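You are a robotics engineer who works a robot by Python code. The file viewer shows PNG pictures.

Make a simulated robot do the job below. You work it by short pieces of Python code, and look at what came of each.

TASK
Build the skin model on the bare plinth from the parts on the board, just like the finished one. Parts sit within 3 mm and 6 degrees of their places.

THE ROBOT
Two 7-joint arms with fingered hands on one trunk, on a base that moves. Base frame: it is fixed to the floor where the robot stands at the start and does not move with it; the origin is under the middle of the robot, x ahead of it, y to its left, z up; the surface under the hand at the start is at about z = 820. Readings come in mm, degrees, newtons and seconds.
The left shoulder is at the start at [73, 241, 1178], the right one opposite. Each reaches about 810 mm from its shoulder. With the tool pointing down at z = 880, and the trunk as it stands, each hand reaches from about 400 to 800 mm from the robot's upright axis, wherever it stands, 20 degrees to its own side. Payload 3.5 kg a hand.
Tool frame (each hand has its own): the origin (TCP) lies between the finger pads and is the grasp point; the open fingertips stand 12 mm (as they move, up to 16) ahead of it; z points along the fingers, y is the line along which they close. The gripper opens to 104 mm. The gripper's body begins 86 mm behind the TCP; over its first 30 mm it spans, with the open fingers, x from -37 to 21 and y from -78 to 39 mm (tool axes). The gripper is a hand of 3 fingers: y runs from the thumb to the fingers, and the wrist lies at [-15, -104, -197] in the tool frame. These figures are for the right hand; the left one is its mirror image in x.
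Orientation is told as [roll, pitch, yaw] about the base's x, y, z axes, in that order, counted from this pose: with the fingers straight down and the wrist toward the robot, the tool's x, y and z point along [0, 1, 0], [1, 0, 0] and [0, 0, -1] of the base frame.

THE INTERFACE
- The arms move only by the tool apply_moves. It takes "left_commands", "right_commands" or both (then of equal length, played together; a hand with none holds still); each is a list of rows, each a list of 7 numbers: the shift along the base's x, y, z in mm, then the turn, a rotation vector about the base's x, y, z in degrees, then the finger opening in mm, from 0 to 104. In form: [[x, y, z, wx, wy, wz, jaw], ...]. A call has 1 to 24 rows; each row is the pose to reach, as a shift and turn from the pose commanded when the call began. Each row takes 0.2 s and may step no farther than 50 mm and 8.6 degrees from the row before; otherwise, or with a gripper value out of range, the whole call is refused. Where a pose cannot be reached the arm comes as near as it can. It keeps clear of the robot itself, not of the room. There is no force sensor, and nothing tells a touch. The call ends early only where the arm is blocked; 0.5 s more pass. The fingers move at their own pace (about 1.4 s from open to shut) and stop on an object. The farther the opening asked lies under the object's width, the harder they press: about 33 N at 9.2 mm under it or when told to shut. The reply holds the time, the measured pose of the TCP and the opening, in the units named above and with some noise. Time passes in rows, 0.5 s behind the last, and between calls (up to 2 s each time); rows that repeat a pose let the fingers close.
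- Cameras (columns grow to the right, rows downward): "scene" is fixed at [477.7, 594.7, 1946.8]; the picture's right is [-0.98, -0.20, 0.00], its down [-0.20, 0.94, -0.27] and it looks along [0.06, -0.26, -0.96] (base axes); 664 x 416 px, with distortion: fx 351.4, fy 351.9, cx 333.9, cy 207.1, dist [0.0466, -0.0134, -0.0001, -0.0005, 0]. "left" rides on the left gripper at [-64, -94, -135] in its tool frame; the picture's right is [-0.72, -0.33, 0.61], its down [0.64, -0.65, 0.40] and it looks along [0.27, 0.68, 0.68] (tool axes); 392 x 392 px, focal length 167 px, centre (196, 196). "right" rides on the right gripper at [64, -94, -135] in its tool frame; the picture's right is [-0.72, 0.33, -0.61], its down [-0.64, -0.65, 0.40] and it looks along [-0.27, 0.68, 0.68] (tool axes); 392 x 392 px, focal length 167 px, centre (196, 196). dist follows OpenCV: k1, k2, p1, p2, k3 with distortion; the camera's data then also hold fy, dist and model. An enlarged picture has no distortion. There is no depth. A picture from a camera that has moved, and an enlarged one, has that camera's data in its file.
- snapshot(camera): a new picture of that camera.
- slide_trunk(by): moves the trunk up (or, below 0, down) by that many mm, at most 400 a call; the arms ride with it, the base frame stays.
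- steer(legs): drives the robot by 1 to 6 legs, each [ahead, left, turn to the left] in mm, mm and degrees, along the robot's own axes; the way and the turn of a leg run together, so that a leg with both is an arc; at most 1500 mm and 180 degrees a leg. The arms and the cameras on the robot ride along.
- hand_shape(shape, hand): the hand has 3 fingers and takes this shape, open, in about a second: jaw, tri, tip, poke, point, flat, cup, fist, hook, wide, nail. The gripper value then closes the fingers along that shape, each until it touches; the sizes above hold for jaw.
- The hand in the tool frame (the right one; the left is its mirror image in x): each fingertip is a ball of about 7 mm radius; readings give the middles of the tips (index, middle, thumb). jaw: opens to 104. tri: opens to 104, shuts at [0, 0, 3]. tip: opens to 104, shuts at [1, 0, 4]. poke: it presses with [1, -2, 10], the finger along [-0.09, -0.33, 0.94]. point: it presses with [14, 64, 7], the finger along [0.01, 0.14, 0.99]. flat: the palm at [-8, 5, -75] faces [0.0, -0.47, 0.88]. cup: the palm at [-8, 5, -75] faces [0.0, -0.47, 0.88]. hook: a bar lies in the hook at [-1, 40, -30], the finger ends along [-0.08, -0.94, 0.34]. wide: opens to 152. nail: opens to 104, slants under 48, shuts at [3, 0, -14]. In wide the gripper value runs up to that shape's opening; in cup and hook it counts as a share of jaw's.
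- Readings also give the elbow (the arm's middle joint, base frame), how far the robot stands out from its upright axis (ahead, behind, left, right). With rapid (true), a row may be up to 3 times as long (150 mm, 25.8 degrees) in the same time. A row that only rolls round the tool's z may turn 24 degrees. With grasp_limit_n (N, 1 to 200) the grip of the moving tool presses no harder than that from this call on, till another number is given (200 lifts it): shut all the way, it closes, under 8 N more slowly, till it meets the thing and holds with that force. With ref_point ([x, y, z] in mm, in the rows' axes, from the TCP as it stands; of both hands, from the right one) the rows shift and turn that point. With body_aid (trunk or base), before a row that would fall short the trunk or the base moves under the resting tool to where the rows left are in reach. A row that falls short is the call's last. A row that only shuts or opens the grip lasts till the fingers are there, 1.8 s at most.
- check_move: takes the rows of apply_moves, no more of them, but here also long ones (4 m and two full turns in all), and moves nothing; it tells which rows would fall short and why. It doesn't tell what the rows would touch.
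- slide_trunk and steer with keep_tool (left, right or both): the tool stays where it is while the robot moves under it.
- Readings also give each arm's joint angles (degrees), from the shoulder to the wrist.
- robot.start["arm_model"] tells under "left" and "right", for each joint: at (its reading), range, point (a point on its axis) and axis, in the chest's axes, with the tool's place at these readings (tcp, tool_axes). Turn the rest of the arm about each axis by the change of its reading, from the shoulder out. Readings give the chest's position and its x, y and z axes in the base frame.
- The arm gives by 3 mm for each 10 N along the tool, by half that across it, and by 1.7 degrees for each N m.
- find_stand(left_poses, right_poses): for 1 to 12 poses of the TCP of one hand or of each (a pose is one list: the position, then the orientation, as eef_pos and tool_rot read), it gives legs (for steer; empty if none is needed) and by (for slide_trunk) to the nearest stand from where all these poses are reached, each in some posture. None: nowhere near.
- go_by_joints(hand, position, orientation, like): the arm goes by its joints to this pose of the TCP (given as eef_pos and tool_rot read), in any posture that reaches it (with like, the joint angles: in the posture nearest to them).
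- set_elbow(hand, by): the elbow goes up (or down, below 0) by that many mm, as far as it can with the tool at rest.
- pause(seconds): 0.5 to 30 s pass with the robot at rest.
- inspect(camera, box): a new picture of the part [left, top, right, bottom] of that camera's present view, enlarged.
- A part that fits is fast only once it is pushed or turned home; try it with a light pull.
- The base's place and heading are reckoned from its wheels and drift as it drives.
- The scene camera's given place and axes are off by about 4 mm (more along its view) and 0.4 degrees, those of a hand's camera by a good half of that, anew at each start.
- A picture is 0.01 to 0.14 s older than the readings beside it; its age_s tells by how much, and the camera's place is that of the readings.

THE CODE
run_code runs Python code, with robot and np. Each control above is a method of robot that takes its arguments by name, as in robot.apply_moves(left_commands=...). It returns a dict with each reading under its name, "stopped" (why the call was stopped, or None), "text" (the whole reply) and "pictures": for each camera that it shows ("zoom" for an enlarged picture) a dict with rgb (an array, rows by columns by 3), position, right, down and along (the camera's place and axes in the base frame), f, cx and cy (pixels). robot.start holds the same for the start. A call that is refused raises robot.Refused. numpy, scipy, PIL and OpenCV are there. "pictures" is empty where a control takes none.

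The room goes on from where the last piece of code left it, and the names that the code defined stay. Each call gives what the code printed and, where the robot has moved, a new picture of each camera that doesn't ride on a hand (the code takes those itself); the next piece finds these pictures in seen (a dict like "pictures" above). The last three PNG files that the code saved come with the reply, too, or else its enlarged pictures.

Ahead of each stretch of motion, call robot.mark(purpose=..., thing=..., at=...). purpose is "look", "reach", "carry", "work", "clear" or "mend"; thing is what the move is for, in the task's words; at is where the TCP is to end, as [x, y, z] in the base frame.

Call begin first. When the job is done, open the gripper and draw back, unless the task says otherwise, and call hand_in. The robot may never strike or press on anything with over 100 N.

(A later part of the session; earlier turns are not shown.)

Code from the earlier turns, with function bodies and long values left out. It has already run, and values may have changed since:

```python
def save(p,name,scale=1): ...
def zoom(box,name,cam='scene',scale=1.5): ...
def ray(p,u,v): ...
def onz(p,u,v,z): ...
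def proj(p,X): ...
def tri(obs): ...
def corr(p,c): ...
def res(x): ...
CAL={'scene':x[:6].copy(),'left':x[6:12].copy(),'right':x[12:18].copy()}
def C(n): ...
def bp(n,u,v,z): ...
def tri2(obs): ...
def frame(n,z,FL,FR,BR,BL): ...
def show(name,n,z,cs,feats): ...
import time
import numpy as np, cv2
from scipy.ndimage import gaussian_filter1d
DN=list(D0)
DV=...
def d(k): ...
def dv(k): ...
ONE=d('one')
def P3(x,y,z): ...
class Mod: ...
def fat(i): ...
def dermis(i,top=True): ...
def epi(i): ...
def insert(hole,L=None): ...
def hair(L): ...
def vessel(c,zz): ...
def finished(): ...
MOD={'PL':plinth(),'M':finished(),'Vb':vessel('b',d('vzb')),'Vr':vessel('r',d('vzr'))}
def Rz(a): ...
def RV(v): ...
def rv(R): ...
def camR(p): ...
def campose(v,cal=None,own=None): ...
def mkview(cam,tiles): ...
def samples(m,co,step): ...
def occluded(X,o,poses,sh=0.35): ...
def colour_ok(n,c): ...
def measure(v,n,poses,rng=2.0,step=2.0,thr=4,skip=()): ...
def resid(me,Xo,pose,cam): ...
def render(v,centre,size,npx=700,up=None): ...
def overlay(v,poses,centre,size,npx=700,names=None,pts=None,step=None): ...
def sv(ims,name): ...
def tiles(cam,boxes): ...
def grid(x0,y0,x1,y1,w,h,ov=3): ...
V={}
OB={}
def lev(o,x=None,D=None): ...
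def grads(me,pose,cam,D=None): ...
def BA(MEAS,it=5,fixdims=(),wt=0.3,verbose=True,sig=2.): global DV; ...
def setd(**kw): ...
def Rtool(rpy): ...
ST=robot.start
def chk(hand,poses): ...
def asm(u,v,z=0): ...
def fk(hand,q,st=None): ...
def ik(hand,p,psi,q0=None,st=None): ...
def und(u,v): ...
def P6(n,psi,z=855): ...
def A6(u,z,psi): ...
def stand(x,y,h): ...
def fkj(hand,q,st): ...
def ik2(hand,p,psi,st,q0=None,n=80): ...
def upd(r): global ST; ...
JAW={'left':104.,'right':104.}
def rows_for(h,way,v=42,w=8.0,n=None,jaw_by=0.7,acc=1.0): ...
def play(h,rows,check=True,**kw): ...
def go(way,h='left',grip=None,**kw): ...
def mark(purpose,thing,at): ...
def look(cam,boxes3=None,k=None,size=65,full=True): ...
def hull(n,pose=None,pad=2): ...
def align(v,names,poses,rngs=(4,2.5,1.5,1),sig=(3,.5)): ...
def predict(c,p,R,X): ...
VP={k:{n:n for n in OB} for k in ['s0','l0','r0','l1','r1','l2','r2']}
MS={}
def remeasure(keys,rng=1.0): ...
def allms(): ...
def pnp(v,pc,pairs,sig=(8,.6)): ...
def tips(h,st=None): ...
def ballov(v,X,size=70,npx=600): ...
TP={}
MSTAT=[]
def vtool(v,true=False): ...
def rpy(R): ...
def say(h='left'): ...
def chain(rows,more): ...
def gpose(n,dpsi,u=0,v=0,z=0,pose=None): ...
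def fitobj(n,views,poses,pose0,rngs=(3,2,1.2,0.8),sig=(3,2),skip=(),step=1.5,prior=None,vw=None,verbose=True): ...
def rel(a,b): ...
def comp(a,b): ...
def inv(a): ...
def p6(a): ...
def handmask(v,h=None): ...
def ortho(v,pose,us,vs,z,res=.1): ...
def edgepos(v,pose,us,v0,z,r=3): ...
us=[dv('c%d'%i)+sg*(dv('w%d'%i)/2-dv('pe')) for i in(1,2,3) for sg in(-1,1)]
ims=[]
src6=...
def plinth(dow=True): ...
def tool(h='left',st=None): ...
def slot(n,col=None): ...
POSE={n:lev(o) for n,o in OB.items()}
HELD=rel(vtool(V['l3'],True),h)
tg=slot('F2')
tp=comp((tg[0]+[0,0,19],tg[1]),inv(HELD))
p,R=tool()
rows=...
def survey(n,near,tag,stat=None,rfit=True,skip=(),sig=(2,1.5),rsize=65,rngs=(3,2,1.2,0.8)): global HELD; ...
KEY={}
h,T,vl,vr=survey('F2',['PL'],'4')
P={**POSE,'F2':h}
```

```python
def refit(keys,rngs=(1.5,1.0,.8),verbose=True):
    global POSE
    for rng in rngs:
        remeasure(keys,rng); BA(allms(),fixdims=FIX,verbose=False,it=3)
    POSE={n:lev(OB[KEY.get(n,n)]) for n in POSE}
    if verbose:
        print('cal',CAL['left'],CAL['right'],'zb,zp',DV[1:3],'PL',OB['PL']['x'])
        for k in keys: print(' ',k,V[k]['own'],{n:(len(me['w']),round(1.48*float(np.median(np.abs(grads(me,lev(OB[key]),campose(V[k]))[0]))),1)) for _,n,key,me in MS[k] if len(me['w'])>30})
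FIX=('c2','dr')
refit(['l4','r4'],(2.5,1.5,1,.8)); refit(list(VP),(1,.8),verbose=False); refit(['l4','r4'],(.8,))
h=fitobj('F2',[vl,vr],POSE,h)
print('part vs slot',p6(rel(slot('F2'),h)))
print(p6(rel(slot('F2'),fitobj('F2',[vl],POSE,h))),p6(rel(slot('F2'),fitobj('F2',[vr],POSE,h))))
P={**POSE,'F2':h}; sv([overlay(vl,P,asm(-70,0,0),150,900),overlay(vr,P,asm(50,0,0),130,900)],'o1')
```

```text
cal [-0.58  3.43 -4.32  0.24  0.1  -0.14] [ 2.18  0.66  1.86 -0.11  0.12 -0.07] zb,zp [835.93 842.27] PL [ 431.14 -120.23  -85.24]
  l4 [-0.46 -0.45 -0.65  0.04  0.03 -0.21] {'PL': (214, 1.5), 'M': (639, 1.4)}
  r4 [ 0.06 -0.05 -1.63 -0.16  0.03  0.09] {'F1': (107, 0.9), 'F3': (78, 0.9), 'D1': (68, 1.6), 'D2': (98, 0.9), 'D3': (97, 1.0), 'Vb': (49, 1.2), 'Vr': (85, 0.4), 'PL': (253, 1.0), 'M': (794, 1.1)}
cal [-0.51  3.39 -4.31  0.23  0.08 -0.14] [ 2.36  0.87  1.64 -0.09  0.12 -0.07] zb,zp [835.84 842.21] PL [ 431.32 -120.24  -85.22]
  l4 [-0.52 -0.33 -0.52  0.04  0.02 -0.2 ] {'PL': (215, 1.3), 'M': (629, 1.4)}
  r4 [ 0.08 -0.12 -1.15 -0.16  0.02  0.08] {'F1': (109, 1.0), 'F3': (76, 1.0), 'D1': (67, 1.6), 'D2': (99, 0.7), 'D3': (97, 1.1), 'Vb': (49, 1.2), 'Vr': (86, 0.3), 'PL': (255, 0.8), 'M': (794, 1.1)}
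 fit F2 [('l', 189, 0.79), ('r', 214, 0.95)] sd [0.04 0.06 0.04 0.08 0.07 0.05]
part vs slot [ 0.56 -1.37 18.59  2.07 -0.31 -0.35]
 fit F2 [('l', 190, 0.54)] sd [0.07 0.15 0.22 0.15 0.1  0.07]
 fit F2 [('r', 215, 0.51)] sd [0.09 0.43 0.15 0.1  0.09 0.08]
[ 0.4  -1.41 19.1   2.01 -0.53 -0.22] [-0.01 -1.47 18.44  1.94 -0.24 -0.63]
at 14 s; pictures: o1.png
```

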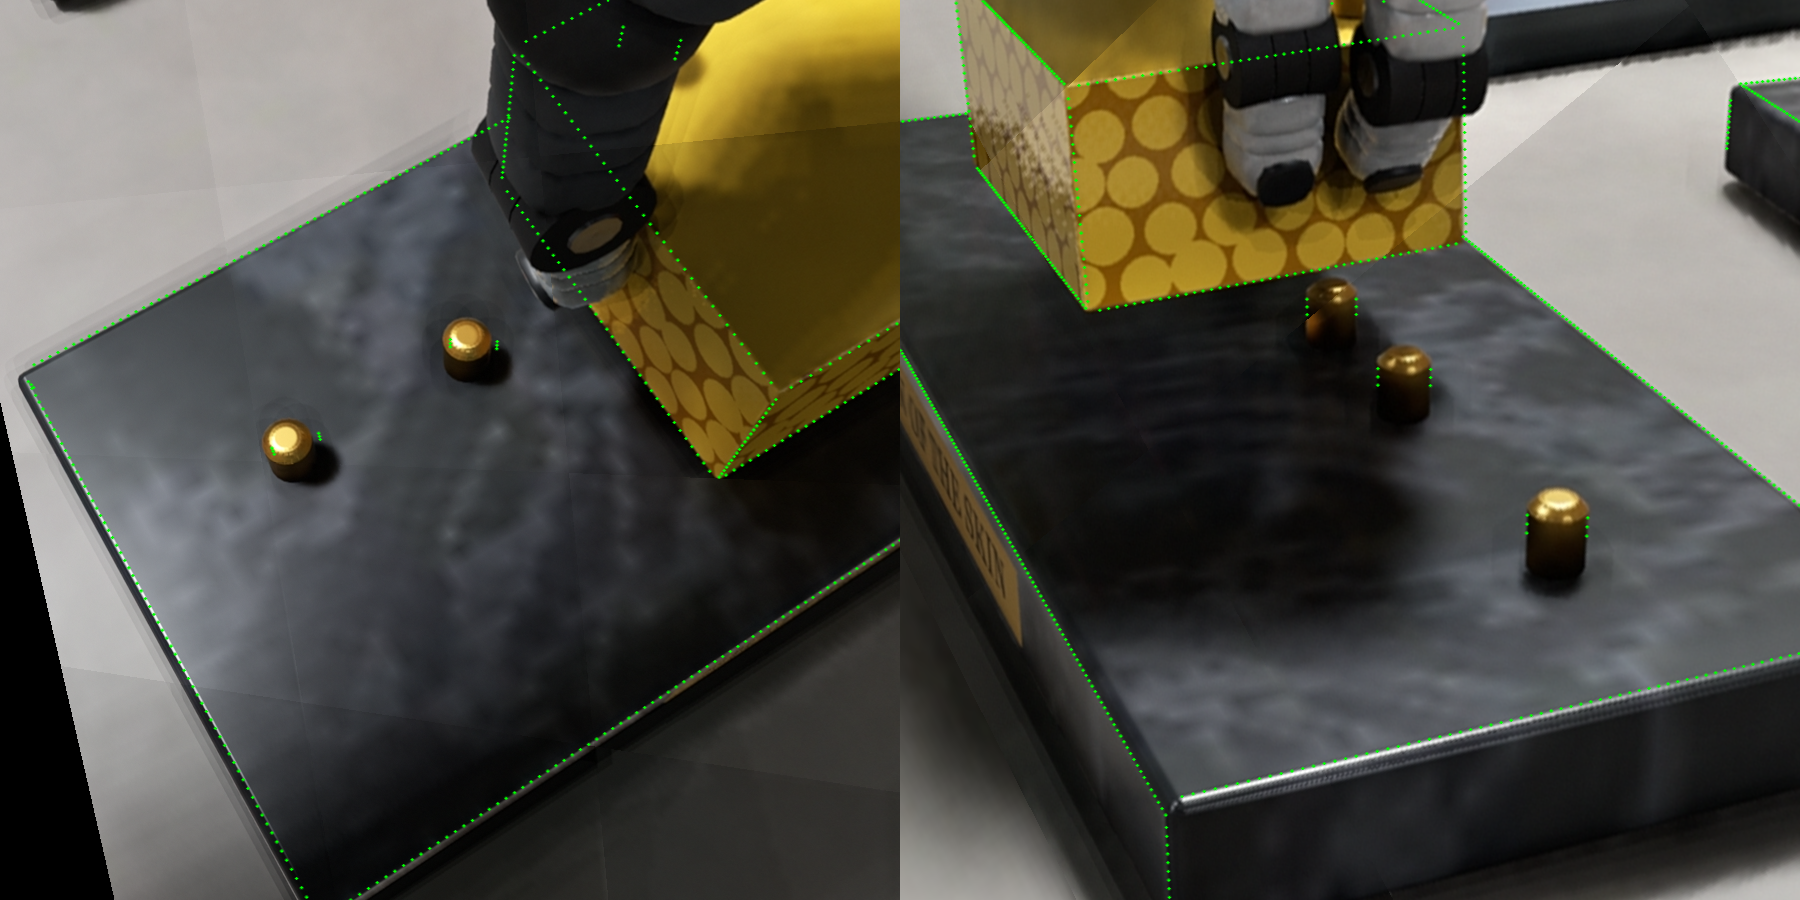

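```python
s=open('vis.py').read()
s=s.replace("ok=~occluded(X,o,poses)&~np.isin(G,skip); c=","ok=~occluded(X,o,poses)&~np.isin(G,skip)\n    if (G=='bev').any():\n        dd=X-o; dd/=np.linalg.norm(dd,axis=1)[:,None]; ok&=~((G=='bev')&occluded(X+dd*40,o,{n:poses[n]},sh=0.5))\n    c=")
s=s.replace("mvb=0,mvr=0)","mvb=0,mvr=0)")
open('vis.py','w').write(s)
i0=s.index('def measure');i1=s.index('def resid'); exec(s[i0:i1])
s6=open('vis6.py').read().replace("m.post(d('c%d'%i)+sg*(d('w%d'%i)/2-d('pe')),d('dy'),4*ONE,8*ONE,d('dr'))","m.circ(d('c%d'%i)+sg*(d('w%d'%i)/2-d('pe')),d('dy'),d('dh'),d('dr')); m.circ(d('c%d'%i)+sg*(d('w%d'%i)/2-d('pe')),d('dy'),d('dh')+2*ONE,d('dr')-1.9*ONE,10)")
open('vis6.py','w').write(s6); exec(s6[:s6.index('CMD={}')])
s2=open('vis2.py').read().replace("w=wt/(1+r**2)*min(1,150/len(r))**.5","w=wt/(1+r**2)*min(1,150/len(r))**.5*(.3 if n=='M' else 1)"); open('vis2.py','w').write(s2); exec(s2[s2.index('def BA'):])
def align(v,names,poses,rngs=(4,2.5,1.5,1),sig=(3,.5),wts={}):
    "fit the view's own offset to known poses"
    for rng in rngs:
        ms=[(n,measure(v,n,poses,rng=rng,step=2)) for n in names]; ms=[(n,m) for n,m in ms if m is not None]
        for _ in range(4):
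            s=np.repeat(sig,3); H=np.diag(1/s**2); g=v['own']/s**2
            for n,me in ms:
                r,gw,gr,gc=grads(me,poses[n],campose(v)); w=wts.get(n,.1 if n=='M' else 1)*.3/(1+(r/max(1,rng))**2); H+=gc.T@(gc*w[:,None]); g=g+gc.T@(w*r)
            v['own']=v['own']-np.linalg.solve(H,g)
    r=np.concatenate([grads(me,poses[n],campose(v))[0] for n,me in ms]); return v['own'],len(r),round(1.48*float(np.median(np.abs(r))),2)
setd(dh=9.0,dr=4.0); FIX=('c2',)
refit(['l4','r4'],(2,1.5,1),verbose=False); refit(list(VP),(1,.8,.8),verbose=False); refit(['l4','r4'],(.8,))
print({k:round(float(dv(k)),2) for k in ['Lp','Dp','dy','dr','dh','c1','c3','pe','fy','w2','Df','Hf']})
h=fitobj('F2',[vl,vr],POSE,h)
print('part vs slot',p6(rel(slot('F2'),h)))
print(p6(rel(slot('F2'),fitobj('F2',[vl],POSE,h))),p6(rel(slot('F2'),fitobj('F2',[vr],POSE,h))))
P={**POSE,'F2':h}; sv([overlay(vl,P,asm(-80,0,0),110,800),overlay(vr,P,asm(60,0,0),100,800)],'o1')
```

```text
cal [-0.5   3.55 -3.87  0.23  0.08 -0.15] [ 2.33  0.96  2.21 -0.07  0.09 -0.06] zb,zp [836.04 842.05] PL [ 431.3  -120.17  -85.22]
  l4 [-0.4  -0.1  -0.19  0.07  0.   -0.15] {'PL': (160, 1.3), 'M': (543, 1.8)}
  r4 [-0.26 -0.02 -0.71 -0.12  0.04  0.07] {'F1': (108, 1.0), 'F3': (78, 1.1), 'D1': (69, 1.6), 'D2': (98, 0.8), 'D3': (97, 0.9), 'Vb': (49, 1.1), 'Vr': (87, 0.2), 'PL': (151, 0.7), 'M': (583, 1.3)}
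{'Lp': 248.66, 'Dp': 103.62, 'dy': 12.03, 'dr': 3.97, 'dh': 8.35, 'c1': -74.7, 'c3': 66.72, 'pe': 13.94, 'fy': -0.09, 'w2': 69.77, 'Df': 59.86, 'Hf': 33.5}
 fit F2 [('l', 189, 0.8), ('r', 208, 0.96)] sd [0.04 0.06 0.04 0.07 0.07 0.06]
part vs slot [ 0.68 -1.07 18.69  2.07 -0.23 -0.3 ]
 fit F2 [('l', 189, 0.57)] sd [0.07 0.15 0.21 0.15 0.1  0.07]
 fit F2 [('r', 218, 0.52)] sd [0.08 0.42 0.15 0.09 0.09 0.08]
[ 0.59 -1.08 19.07  2.01 -0.42 -0.23] [-0.23 -1.2  18.42  1.82 -0.07 -0.59]
at 14 s; pictures: o1.png
```

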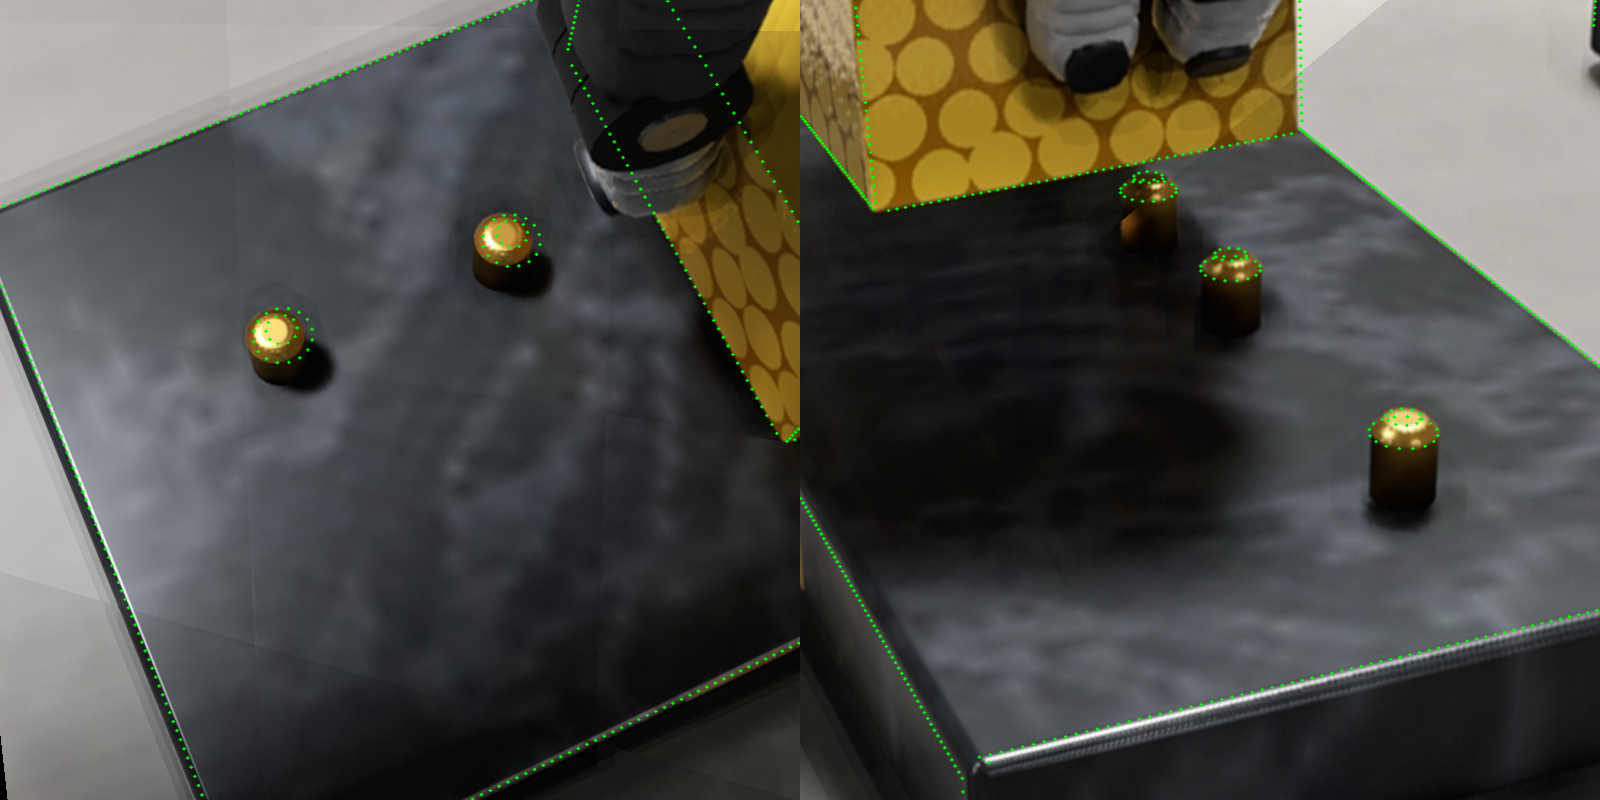

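```python
s=open('vis.py').read()
s=s.replace("        scq=np.where(pk,g*","""        bev=G[I]=='bev'
        if bev.any():
            lum=pm.mean(2); sh_=lambda k: lum[:,np.clip(np.arange(len(s))+k,0,len(s)-1)]
            a_=np.minimum(np.minimum(sh_(4),sh_(7)),sh_(10)); b_=np.minimum(np.minimum(sh_(-4),sh_(-7)),sh_(-10)); pk[bev]&=(np.maximum(a_,b_)>125)[bev]
        scq=np.where(pk,g*""")
open('vis.py','w').write(s); i0=s.index('def measure');i1=s.index('def resid'); exec(s[i0:i1])
refit(['l4','r4'],(2,2,1.5,1),verbose=False); refit(list(VP),(1.5,1,.8),verbose=False); refit(['l4','r4'],(.8,))
print({k:round(float(dv(k)),2) for k in ['Lp','Dp','dy','dr','dh','c1','c3','pe','fy','w2','Df','Hf']})
h=fitobj('F2',[vl,vr],POSE,h)
print('part vs slot',p6(rel(slot('F2'),h)))
print(p6(rel(slot('F2'),fitobj('F2',[vl],POSE,h))),p6(rel(slot('F2'),fitobj('F2',[vr],POSE,h))))
P={**POSE,'F2':h}; sv([overlay(vl,P,asm(-80,0,0),110,800),overlay(vl,P,asm(60,0,0),170,800)],'o1')
```

```text
cal [-0.49  3.51 -3.84  0.23  0.09 -0.12] [ 2.3   0.98  2.59 -0.07  0.08 -0.06] zb,zp [836.04 842.04] PL [ 431.46 -120.22  -85.21]
  l4 [-0.39 -0.22 -0.27  0.09  0.03 -0.06] {'PL': (143, 0.8), 'M': (505, 1.6)}
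  r4 [-0.32  0.07 -0.55 -0.1   0.05  0.07] {'F1': (109, 1.0), 'F3': (82, 1.1), 'D1': (69, 1.6), 'D2': (100, 0.9), 'D3': (97, 0.9), 'Vb': (49, 1.1), 'Vr': (87, 0.2), 'PL': (133, 0.4), 'M': (592, 1.3)}
{'Lp': 248.65, 'Dp': 103.47, 'dy': 11.93, 'dr': 3.98, 'dh': 8.37, 'c1': -74.71, 'c3': 66.69, 'pe': 13.93, 'fy': -0.07, 'w2': 69.76, 'Df': 59.86, 'Hf': 33.5}
 fit F2 [('l', 188, 0.88), ('r', 215, 0.56)] sd [0.03 0.06 0.04 0.07 0.07 0.05]
part vs slot [ 0.82 -1.37 18.73  1.92 -0.26 -0.54]
 fit F2 [('l', 188, 0.57)] sd [0.07 0.15 0.21 0.15 0.1  0.07]
 fit F2 [('r', 217, 0.54)] sd [0.08 0.42 0.15 0.09 0.09 0.08]
[ 0.6  -1.44 19.19  2.04 -0.39 -0.36] [-0.52 -1.07 18.26  1.83 -0.06 -0.58]
at 14 s; pictures: o1.png
```

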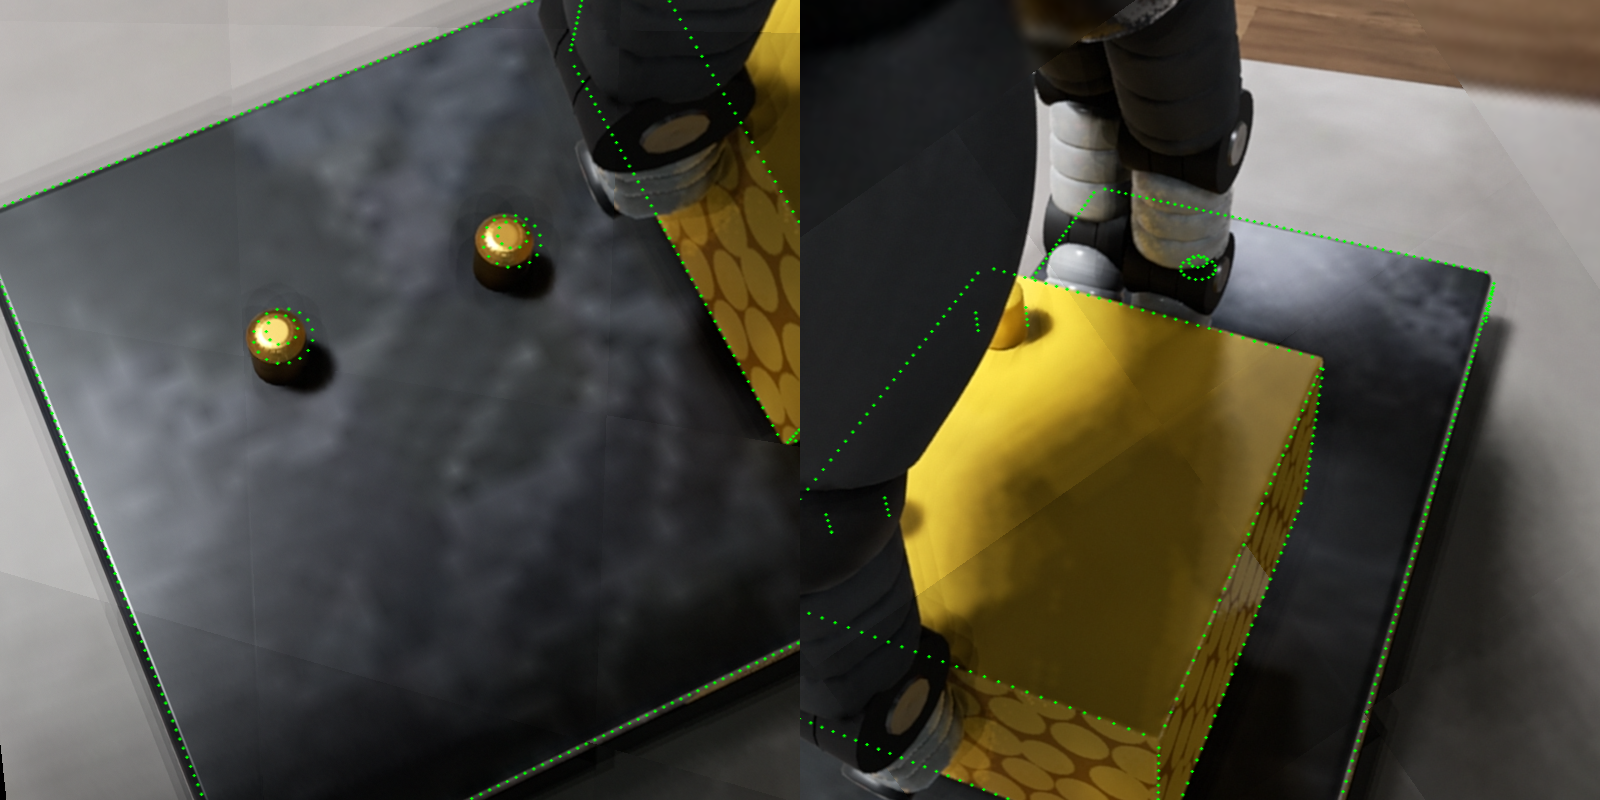

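```python
s=open('vis.py').read().replace("pk[bev]&=(np.maximum(a_,b_)>125)[bev]","pk[bev]&=((np.maximum(a_,b_)>125)&(np.minimum(sh_(4),sh_(-4))<95))[bev]")
open('vis.py','w').write(s); i0=s.index('def measure');i1=s.index('def resid'); exec(s[i0:i1])
vl['own'][:3]+=vl['R'].T@(POSE['PL'][1]@np.array([0.9,0,0]))
print(align(vl,['PL'],{**POSE,'F2':h},rngs=(.6,.5,.5),sig=(2,.3)))
for rng in (.7,.6,.6): remeasure(list(VP),rng); BA(allms(),fixdims=FIX,verbose=False,it=3)
refit(['l4','r4'],(.6,))
print({k:round(float(dv(k)),2) for k in ['Lp','Dp','dy','dr','dh','c1','c3','pe','fy','w2','Df','Hf']})
h=fitobj('F2',[vl,vr],POSE,h)
print('part vs slot',p6(rel(slot('F2'),h)))
print(p6(rel(slot('F2'),fitobj('F2',[vl],POSE,h))),p6(rel(slot('F2'),fitobj('F2',[vr],POSE,h))))
P={**POSE,'F2':h}; sv([overlay(vl,P,asm(-85,10,0),90,700),overlay(V['r1'],P,asm(-40,0,0),130,700)],'o1')
```

```text
(array([ 0.15, -0.77,  0.71,  0.17, -0.03,  0.26]), 164, 0.33)
cal [-0.31  3.53 -3.26  0.23  0.08 -0.07] [ 1.88  0.65  3.26 -0.08  0.07 -0.06] zb,zp [835.86 841.85] PL [ 431.81 -119.63  -85.22]
  l4 [-0.21 -0.38  0.11  0.09  0.02  0.11] {'PL': (141, 0.4), 'M': (988, 0.9)}
  r4 [-0.27  0.07 -0.51 -0.09  0.06  0.08] {'F1': (109, 1.0), 'F3': (80, 1.1), 'D1': (69, 1.6), 'D2': (100, 0.9), 'D3': (97, 0.9), 'Vb': (49, 1.0), 'Vr': (87, 0.2), 'PL': (119, 0.3), 'M': (584, 1.2)}
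{'Lp': 248.63, 'Dp': 102.99, 'dy': 11.75, 'dr': 3.95, 'dh': 8.4, 'c1': -74.6, 'c3': 66.64, 'pe': 13.92, 'fy': 0.1, 'w2': 69.69, 'Df': 59.8, 'Hf': 33.46}
 fit F2 [('l', 185, 0.64), ('r', 214, 0.72)] sd [0.04 0.05 0.04 0.07 0.07 0.05]
part vs slot [ 1.62 -1.84 18.97  1.82 -0.32 -0.64]
 fit F2 [('l', 187, 0.57)] sd [0.07 0.15 0.21 0.15 0.1  0.07]
 fit F2 [('r', 212, 0.53)] sd [0.08 0.43 0.15 0.09 0.1  0.08]
[ 1.7  -1.81 18.8   2.2  -0.34 -0.49] [-0.36 -1.31 18.31  1.82 -0.06 -0.59]
at 14 s; pictures: o1.png
```

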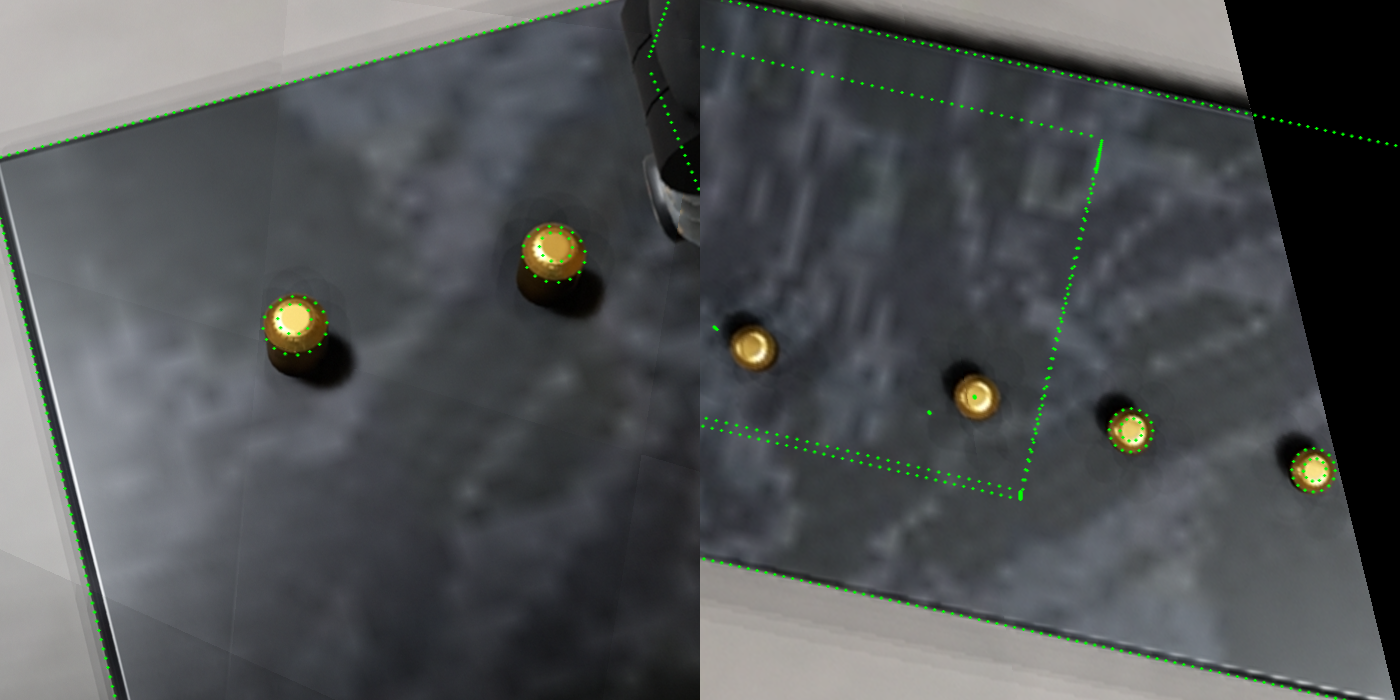

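```python
src7=r'''
def delta(T,Tn): return np.r_[Tn[0]-T[0],rv(Tn[1]@T[1].T)]
def shifted(pose,u=0,v=0,z=0): return comp(pose,(np.array([u,v,z],float),np.eye(3)))
def toolfor(pose): return comp(pose,inv(HELD))
def rowsT(T,poses,jaw=None):
    return [[round(float(a),3) for a in np.r_[delta(T,q),JAW['left'] if jaw is None else jaw]] for q in poses]
'''
open('vis7.py','w').write(src7); exec(src7)
T=vtool(vl,True); HELD=rel(T,h); tg=shifted(slot('F2'),0,-.2,0)
rows=rowsT(T,[toolfor(shifted(tg,z=15)),toolfor(shifted(tg,z=12))]); print(rows)
play('left',rows); say()
h,T,vl,vr=survey('F2',['PL'],'5')
print('part vs slot',p6(rel(tg,h)))
P={**POSE,'F2':h}; sv([overlay(vl,P,asm(-50,10,10),150,700),overlay(vr,P,asm(20,0,15),110,700)],'o1')
```

```text
[[2.329, 1.697, -4.051, 0.174, 1.837, 0.632, 0.0], [2.329, 1.697, -7.051, 0.174, 1.837, 0.632, 0.0]]
t 14.9 left [ 434.73 -110.11  879.7 ] [ -1.68  -0.04 -84.55] jaw 62.5 [[-6.3, 39.7, 4.1], [11.2, 40.6, 3.9], [0.5, -39.3, 3.4]] q [100, 32, -112, 109, 75, -33, 17] base [-1.8, -2.6, -16.9] chest z 1181.9
 left (array([ 0.01, -1.07, -1.15,  0.05,  0.26,  0.09]), 1200, 1.09)
 right (array([-0.31,  0.47, -0.72, -0.07,  0.08,  0.09]), 1609, 0.92)
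 fit F2 [('l', 188, 1.22), ('r', 178, 1.63)] sd [0.04 0.08 0.05 0.08 0.08 0.07]
 in hand [  -1.78    1.3    27.44 -178.49    0.34   90.55] was [  -2.01    0.13   26.02 -177.98   -0.14   90.57]
 tool true [ 432.94 -109.62  881.07] [ -1.89   0.07 -84.79] read [ 434.73 -110.11  879.7 ]
part vs slot [-0.6  -0.51 11.85 -0.38 -0.28 -0.11]
at 15 s; pictures: scene, o1.png
```

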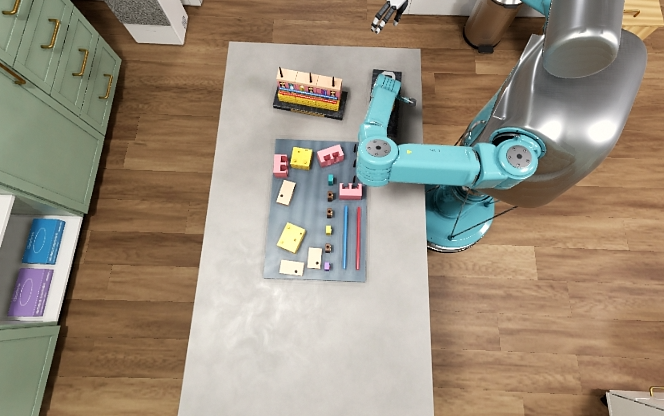

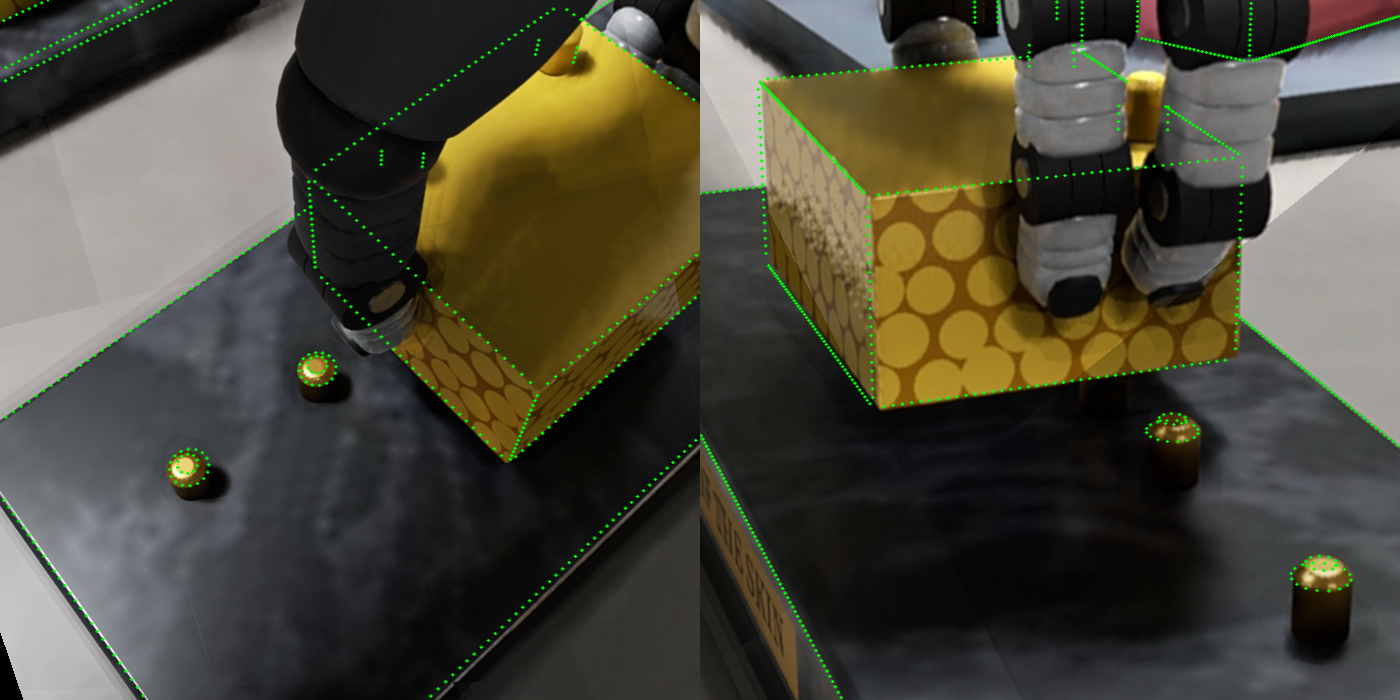

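```python
src8=r'''
def score(v,names,poses,wts={}):
    t=0
    for n in names:
        me=measure(v,n,poses,rng=.6,step=2)
        if me is not None: t+=wts.get(n,.3 if n=='M' else 1)*np.exp(-.5*grads(me,poses[n],campose(v))[0]**2).sum()
    return t
def seen_names(v,names,poses):
    out=[]
    for n in names:
        me=measure(v,n,poses,rng=2,step=4)
        if me is not None and len(me['w'])>=4: out.append(n)
    return out
def malign(v,names,poses,wts={},sig=(1,.2),amp=1.0):
    names=seen_names(v,names,poses); res=[]; o0=v['own'].copy()
    for i,st in enumerate([np.zeros(3),np.zeros(3)]+[s*amp*e for e in np.eye(3)[:2] for s in(-1,1)]+[amp*np.array([a,b,0.]) for a,b in((1,1),(1,-1),(-1,1),(-1,-1))]):
        v['own']=o0+np.r_[st,0,0,0]
        try: align(v,names,poses,rngs=(3,2,1.2,.7) if i==0 else (1,.7,.5),sig=sig,wts=wts)
        except Exception as e: continue
        res.append((score(v,names,poses,wts),v['own'].copy()))
    res.sort(key=lambda a:-a[0]); v['own']=res[0][1]; v['names']=names
    return align(v,names,poses,rngs=(.6,.5),sig=sig,wts=wts),[int(a[0]) for a in res[::3]]
def joint(n,views,poses,h,wts={},skip=(),rngs=(1,.7,.6),sig=(2,2),prior=None):
    p,R=h; nv=len(views); pr=prior or h
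    for rng in rngs:
        P={**poses,n:(p,R)}; ms=[(i,a,measure(v,a,P,rng=rng,step=1.5 if a==n else 2,skip=skip if a==n else ())) for i,v in enumerate(views) for a in v['names']+[n]]; ms=[m for m in ms if m[2] is not None]
        for it in range(4):
            s=np.r_[np.repeat(sig,3) if len(sig)==2 else sig,np.tile(np.repeat((1,.2),3),nv)]; H=np.diag(1/s**2); g=np.concatenate([p-pr[0],rv(R@pr[1].T)]+[v['own'] for v in views])/s**2
            for i,a,me in ms:
                r,gw,gr,gc=grads(me,(p,R) if a==n else poses[a],campose(views[i])); J=np.zeros((len(r),6+6*nv)); J[:,6+6*i:12+6*i]=gc
                if a==n: J[:,:3]=gw;J[:,3:6]=gr
                w=wts.get(a,.1 if a=='M' else 1)*.3/(1+r**2); H+=J.T@(J*w[:,None]); g=g+J.T@(w*r)
            dx=-np.linalg.solve(H,g); p=p+dx[:3];R=RV(dx[3:6])@R
            for i,v in enumerate(views): v['own']=v['own']+dx[6+6*i:12+6*i]
    print(' joint',[(views[i]['cam'][0],a,len(me['w']),round(1.48*float(np.median(np.abs(grads(me,(p,R) if a==n else poses[a],campose(views[i]))[0]))),1)) for i,a,me in ms if a==n or a in wts],'sd',np.sqrt(np.diag(np.linalg.inv(H)))[:6])
    return p,R
def survey(n,near,tag,skip=(),sig=(2,2),rngs=(3,2,1.2,0.8),take=True,both=True):
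    global HELD
    h0=comp(tool(),HELD); P={**POSE,n:h0}; stat=list(POSE); wts={**{k:.3 for k in POSE},'M':.1,'PL':1,**{k:1 for k in near}}
    if take:
        vl=look('left',[hull(n,h0,6)]+[hull(k) for k in near],'l'+tag); handmask(vl); vl['tiles']+=look('left',[hull(k) for k in stat if k not in near],size=130)['tiles']
        vr=look('right',[hull(n,h0,6)]+[hull(k) for k in near],'r'+tag); vr['tiles']+=look('right',[hull(k) for k in stat if k not in near],size=98)['tiles']
    vl,vr=V['l'+tag],V['r'+tag]
    for v in (vl,vr): v['own']=np.zeros(6); print(' ',v['cam'],malign(v,stat,P,wts))
    h0=comp(vtool(vl,True),HELD); h=fitobj(n,[vl],POSE,h0,sig=sig,skip=skip,rngs=rngs,verbose=False); hl=h
    if both: h=fitobj(n,[vl,vr],POSE,h,sig=sig,skip=skip,rngs=(1.5,1),prior=h0,verbose=False)
    h=joint(n,[vl,vr] if both else [vl],POSE,h,wts,skip,sig=sig,prior=h0) if True else h
    T=vtool(vl,True); H2=rel(T,h); print(' in hand',p6(H2),'was',p6(HELD),'left-only diff',p6(rel(h,hl))); HELD=H2
    for k in('l'+tag,'r'+tag): VP[k]={a:KEY.get(a,a) for a in POSE}; V[k]['extra']={n:h}
    print(' tool true',T[0],rpy(T[1]),'read',tool()[0])
    return h,T,vl,vr
'''
src8=src8.replace("if a==n or a in wts]","if a==n or wts.get(a,0)>=1]")
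open('vis8.py','w').write(src8); exec(src8)
t=time.time(); h,T,vl,vr=survey('F2',['PL'],'5',take=False); print(time.time()-t)
print('part vs slot',p6(rel(tg,h)))
P={**POSE,'F2':h}; sv([overlay(vl,P,asm(-50,10,10),150,700),overlay(vr,P,asm(20,0,15),110,700)],'o1')
```

```text
left ((array([ 0.59, -0.47,  0.63,  0.07, -0.02,  0.03]), 1200, 0.81), [203, 140, 125, 73])
  right ((array([-0.3 ,  0.44, -0.38, -0.07,  0.05,  0.11]), 1638, 0.89), [334, 333, 286, 205])
 joint [('l', 'PL', 168, 0.3), ('l', 'F2', 187, 0.6), ('r', 'PL', 128, 0.4), ('r', 'F2', 209, 0.6)] sd [0.06 0.1  0.07 0.07 0.08 0.05]
 in hand [  -2.01    0.15   26.05 -177.66   -0.16   90.52] was [  -1.78    1.3    27.44 -178.49    0.34   90.55] left-only diff [ 0.12 -0.02 -0.17  0.16 -0.05  0.08]
 tool true [ 434.08 -110.5   879.73] [ -1.84  -0.13 -84.67] read [ 434.73 -110.11  879.7 ]
34.56903386116028
part vs slot [-0.68  0.39 11.91  0.5   0.01  0.03]
at 15 s; pictures: o1.png
```

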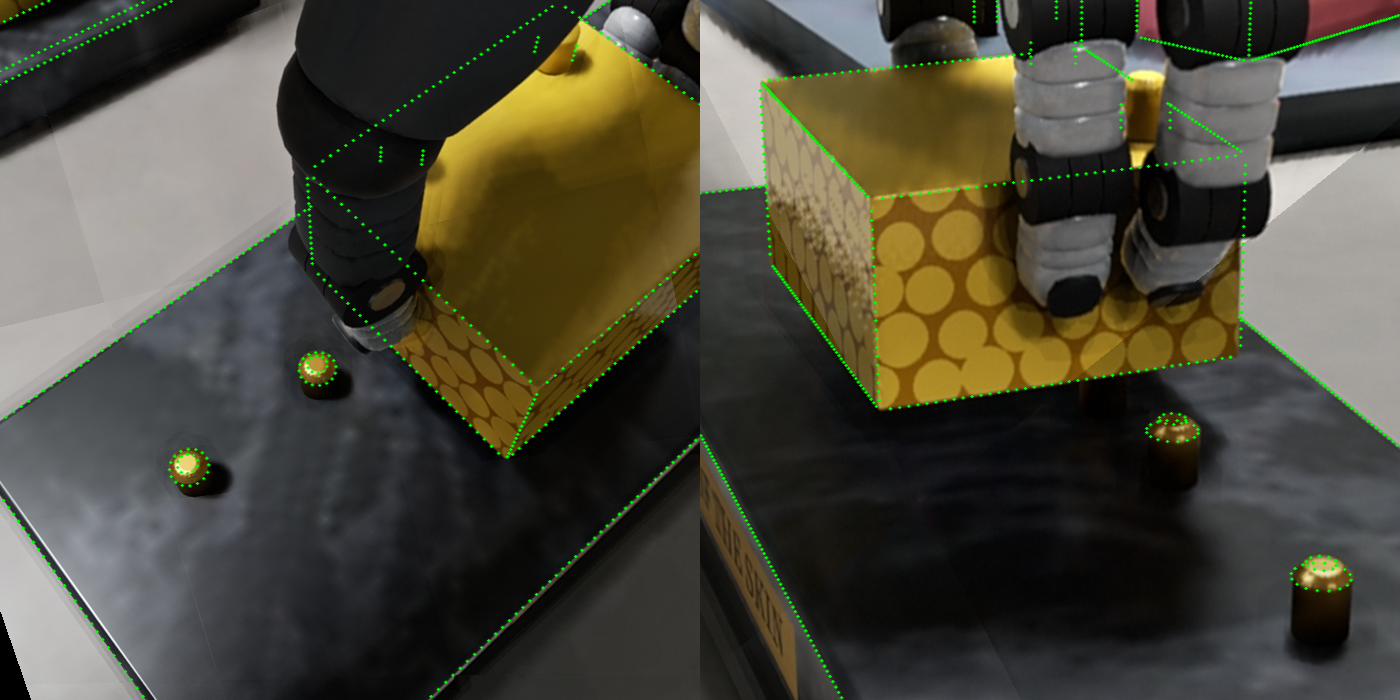

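```python
mark('work','middle fat block',toolfor(tg)[0])
rows=rowsT(T,[toolfor(shifted(tg,z=z)) for z in (9,6,2,-2,-4)])
play('left',rows); say(); print('expected home',toolfor(tg)[0])
h,T,vl,vr=survey('F2',['PL'],'6')
print('part vs slot',p6(rel(tg,h)))
P={**POSE,'F2':h}; sv([overlay(vl,P,asm(-30,10,10),150,700),overlay(vr,P,asm(20,0,15),110,700)],'o1')
```

```text
t 16.0 left [ 435.58 -110.8   867.49] [ -2.16   0.25 -84.49] jaw 61.9 [[-6.2, 40.2, 4.2], [10.7, 40.0, 4.6], [0.5, -39.3, 3.4]] q [98, 31, -112, 107, 75, -33, 16] base [-1.8, -2.6, -16.9] chest z 1182.0
expected home [ 433.98 -111.18  867.8 ]
  left ((array([ 0.25, -0.02,  0.13,  0.07,  0.04, -0.03]), 1034, 0.75), [186, 185, 130, 90])
  right ((array([-0.14,  0.09, -0.44, -0.08,  0.05,  0.1 ]), 1574, 0.95), [301, 300, 276, 200])
 joint [('l', 'PL', 160, 0.3), ('l', 'F2', 183, 0.7), ('r', 'PL', 116, 0.4), ('r', 'F2', 195, 0.6)] sd [0.07 0.1  0.08 0.08 0.08 0.06]
 in hand [  -1.95    0.09   25.59 -177.49    0.1    89.75] was [  -2.01    0.15   26.05 -177.66   -0.16   90.52] left-only diff [ 0.46 -0.   -0.58  0.05 -2.1  -0.02]
 tool true [ 434.35 -111.25  867.74] [ -2.25   0.16 -84.64] read [ 435.58 -110.8   867.49]
part vs slot [-0.1   0.48  0.39  0.26  0.08  0.83]
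at 16 s; pictures: scene, o1.png
```

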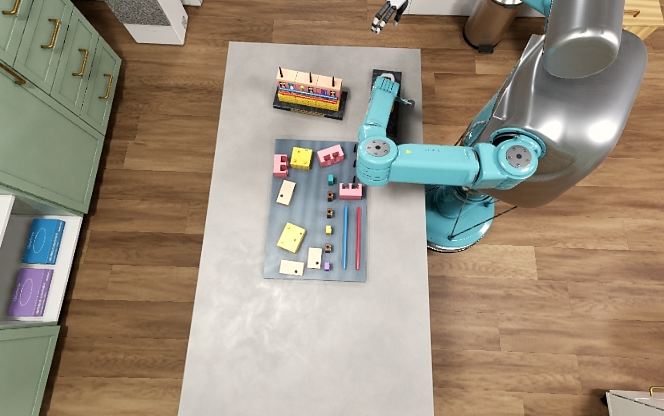

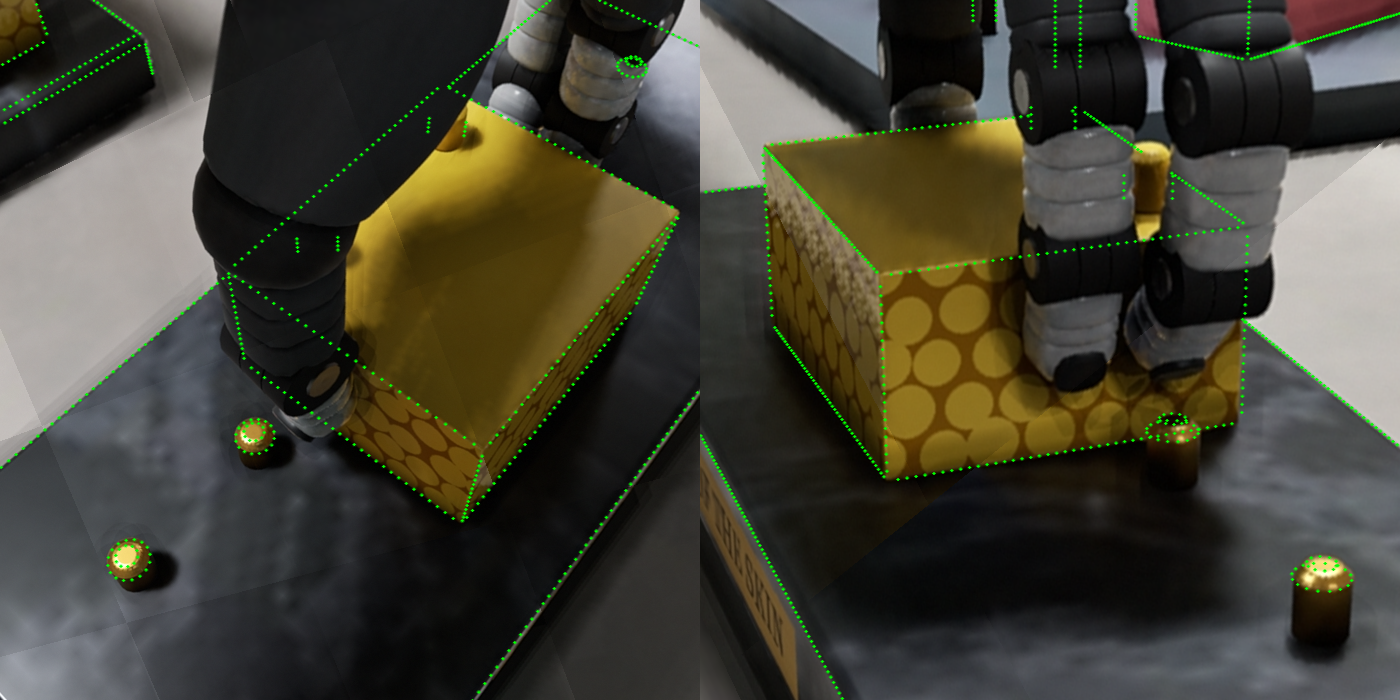

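```python
play('left',[[0,0,3,0,0,0,0],[0,0,6.2,0,0,0,0]]); say()
def quick(n,h,near=(),cams=('right',),sig=(2,2)):
    "pose of n from fresh pictures; the right hand stands still, so its last alignment is reused as a start"
    vs=[]
    for c in cams:
        v=look(c,[hull(n,h,8)]+[hull(k) for k in near]); v['tiles']+=look(c,[hull(k) for k in POSE if k not in near and k!=n],size=130)['tiles']
        if c=='left': handmask(v)
        malign(v,[k for k in POSE if k!=n],{**POSE,n:h},{**{k:.3 for k in POSE},'M':.1,'PL':1,**{k:1 for k in near}}); vs.append(v)
    return fitobj(n,vs,POSE,h,sig=sig),vs
h2,vs=quick('F2',h,['PL'],('left','right')); print(p6(rel(tg,h2)), vtool(vs[0],True)[0])
```

```text
t 16.9 left [ 434.71 -110.83  868.78] [ -2.29   0.38 -84.58] jaw 61.9 [[-6.2, 40.2, 4.2], [10.7, 40.0, 4.6], [-0.9, -39.1, 3.9]] q [98, 31, -112, 107, 76, -33, 16] base [-1.8, -2.6, -16.9] chest z 1181.4
 fit F2 [('l', 185, 0.85), ('r', 202, 1.11)] sd [0.04 0.06 0.04 0.08 0.08 0.06]
[-0.12  0.36  1.35 -0.17 -0.07  0.88] [ 434.33 -111.1   869.01]
at 17 s; pictures: scene, 332_zoom.png, 333_zoom.png, 334_zoom.png
```

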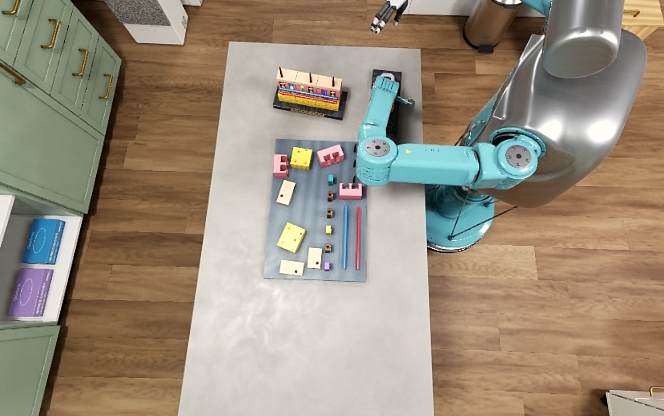

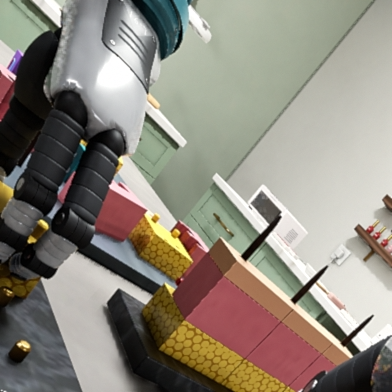

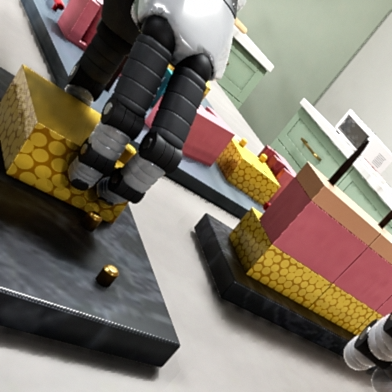

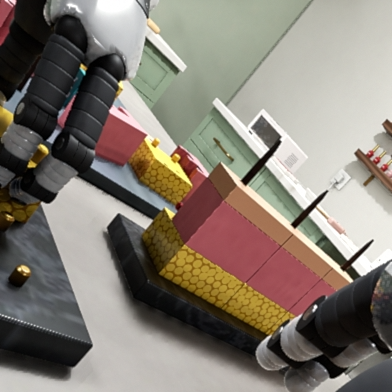

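```python
play('left',[[0,0,-3,0,0,-.8,0],[0,0,-7,0,0,-.8,0],[0,0,-10,0,0,-.8,0]]); say()
h2,vs=quick('F2',h,['PL'],('left','right')); print(p6(rel(tg,h2)), vtool(vs[0],True)[0])
P={**POSE,'F2':h2}; sv([overlay(vs[1],P,asm(20,-10,15),70,700),render(vs[1],asm(20,-10,15),70,700)[0]],'o1')
```

```text
t 17.9 left [ 435.22 -111.63  866.55] [ -2.08   0.1  -84.98] jaw 60.0 [[-4.9, 38.2, 4.3], [10.7, 40.0, 4.6], [0.2, -38.5, 3.5]] q [98, 31, -112, 106, 76, -32, 15] base [-1.8, -2.6, -16.9] chest z 1181.8
 fit F2 [('l', 183, 0.85), ('r', 203, 0.71)] sd [0.04 0.06 0.05 0.08 0.08 0.06]
[-0.21  0.74  0.45  0.14  0.09  0.29] [ 434.63 -111.63  866.91]
at 18 s; pictures: scene, o1.png
```

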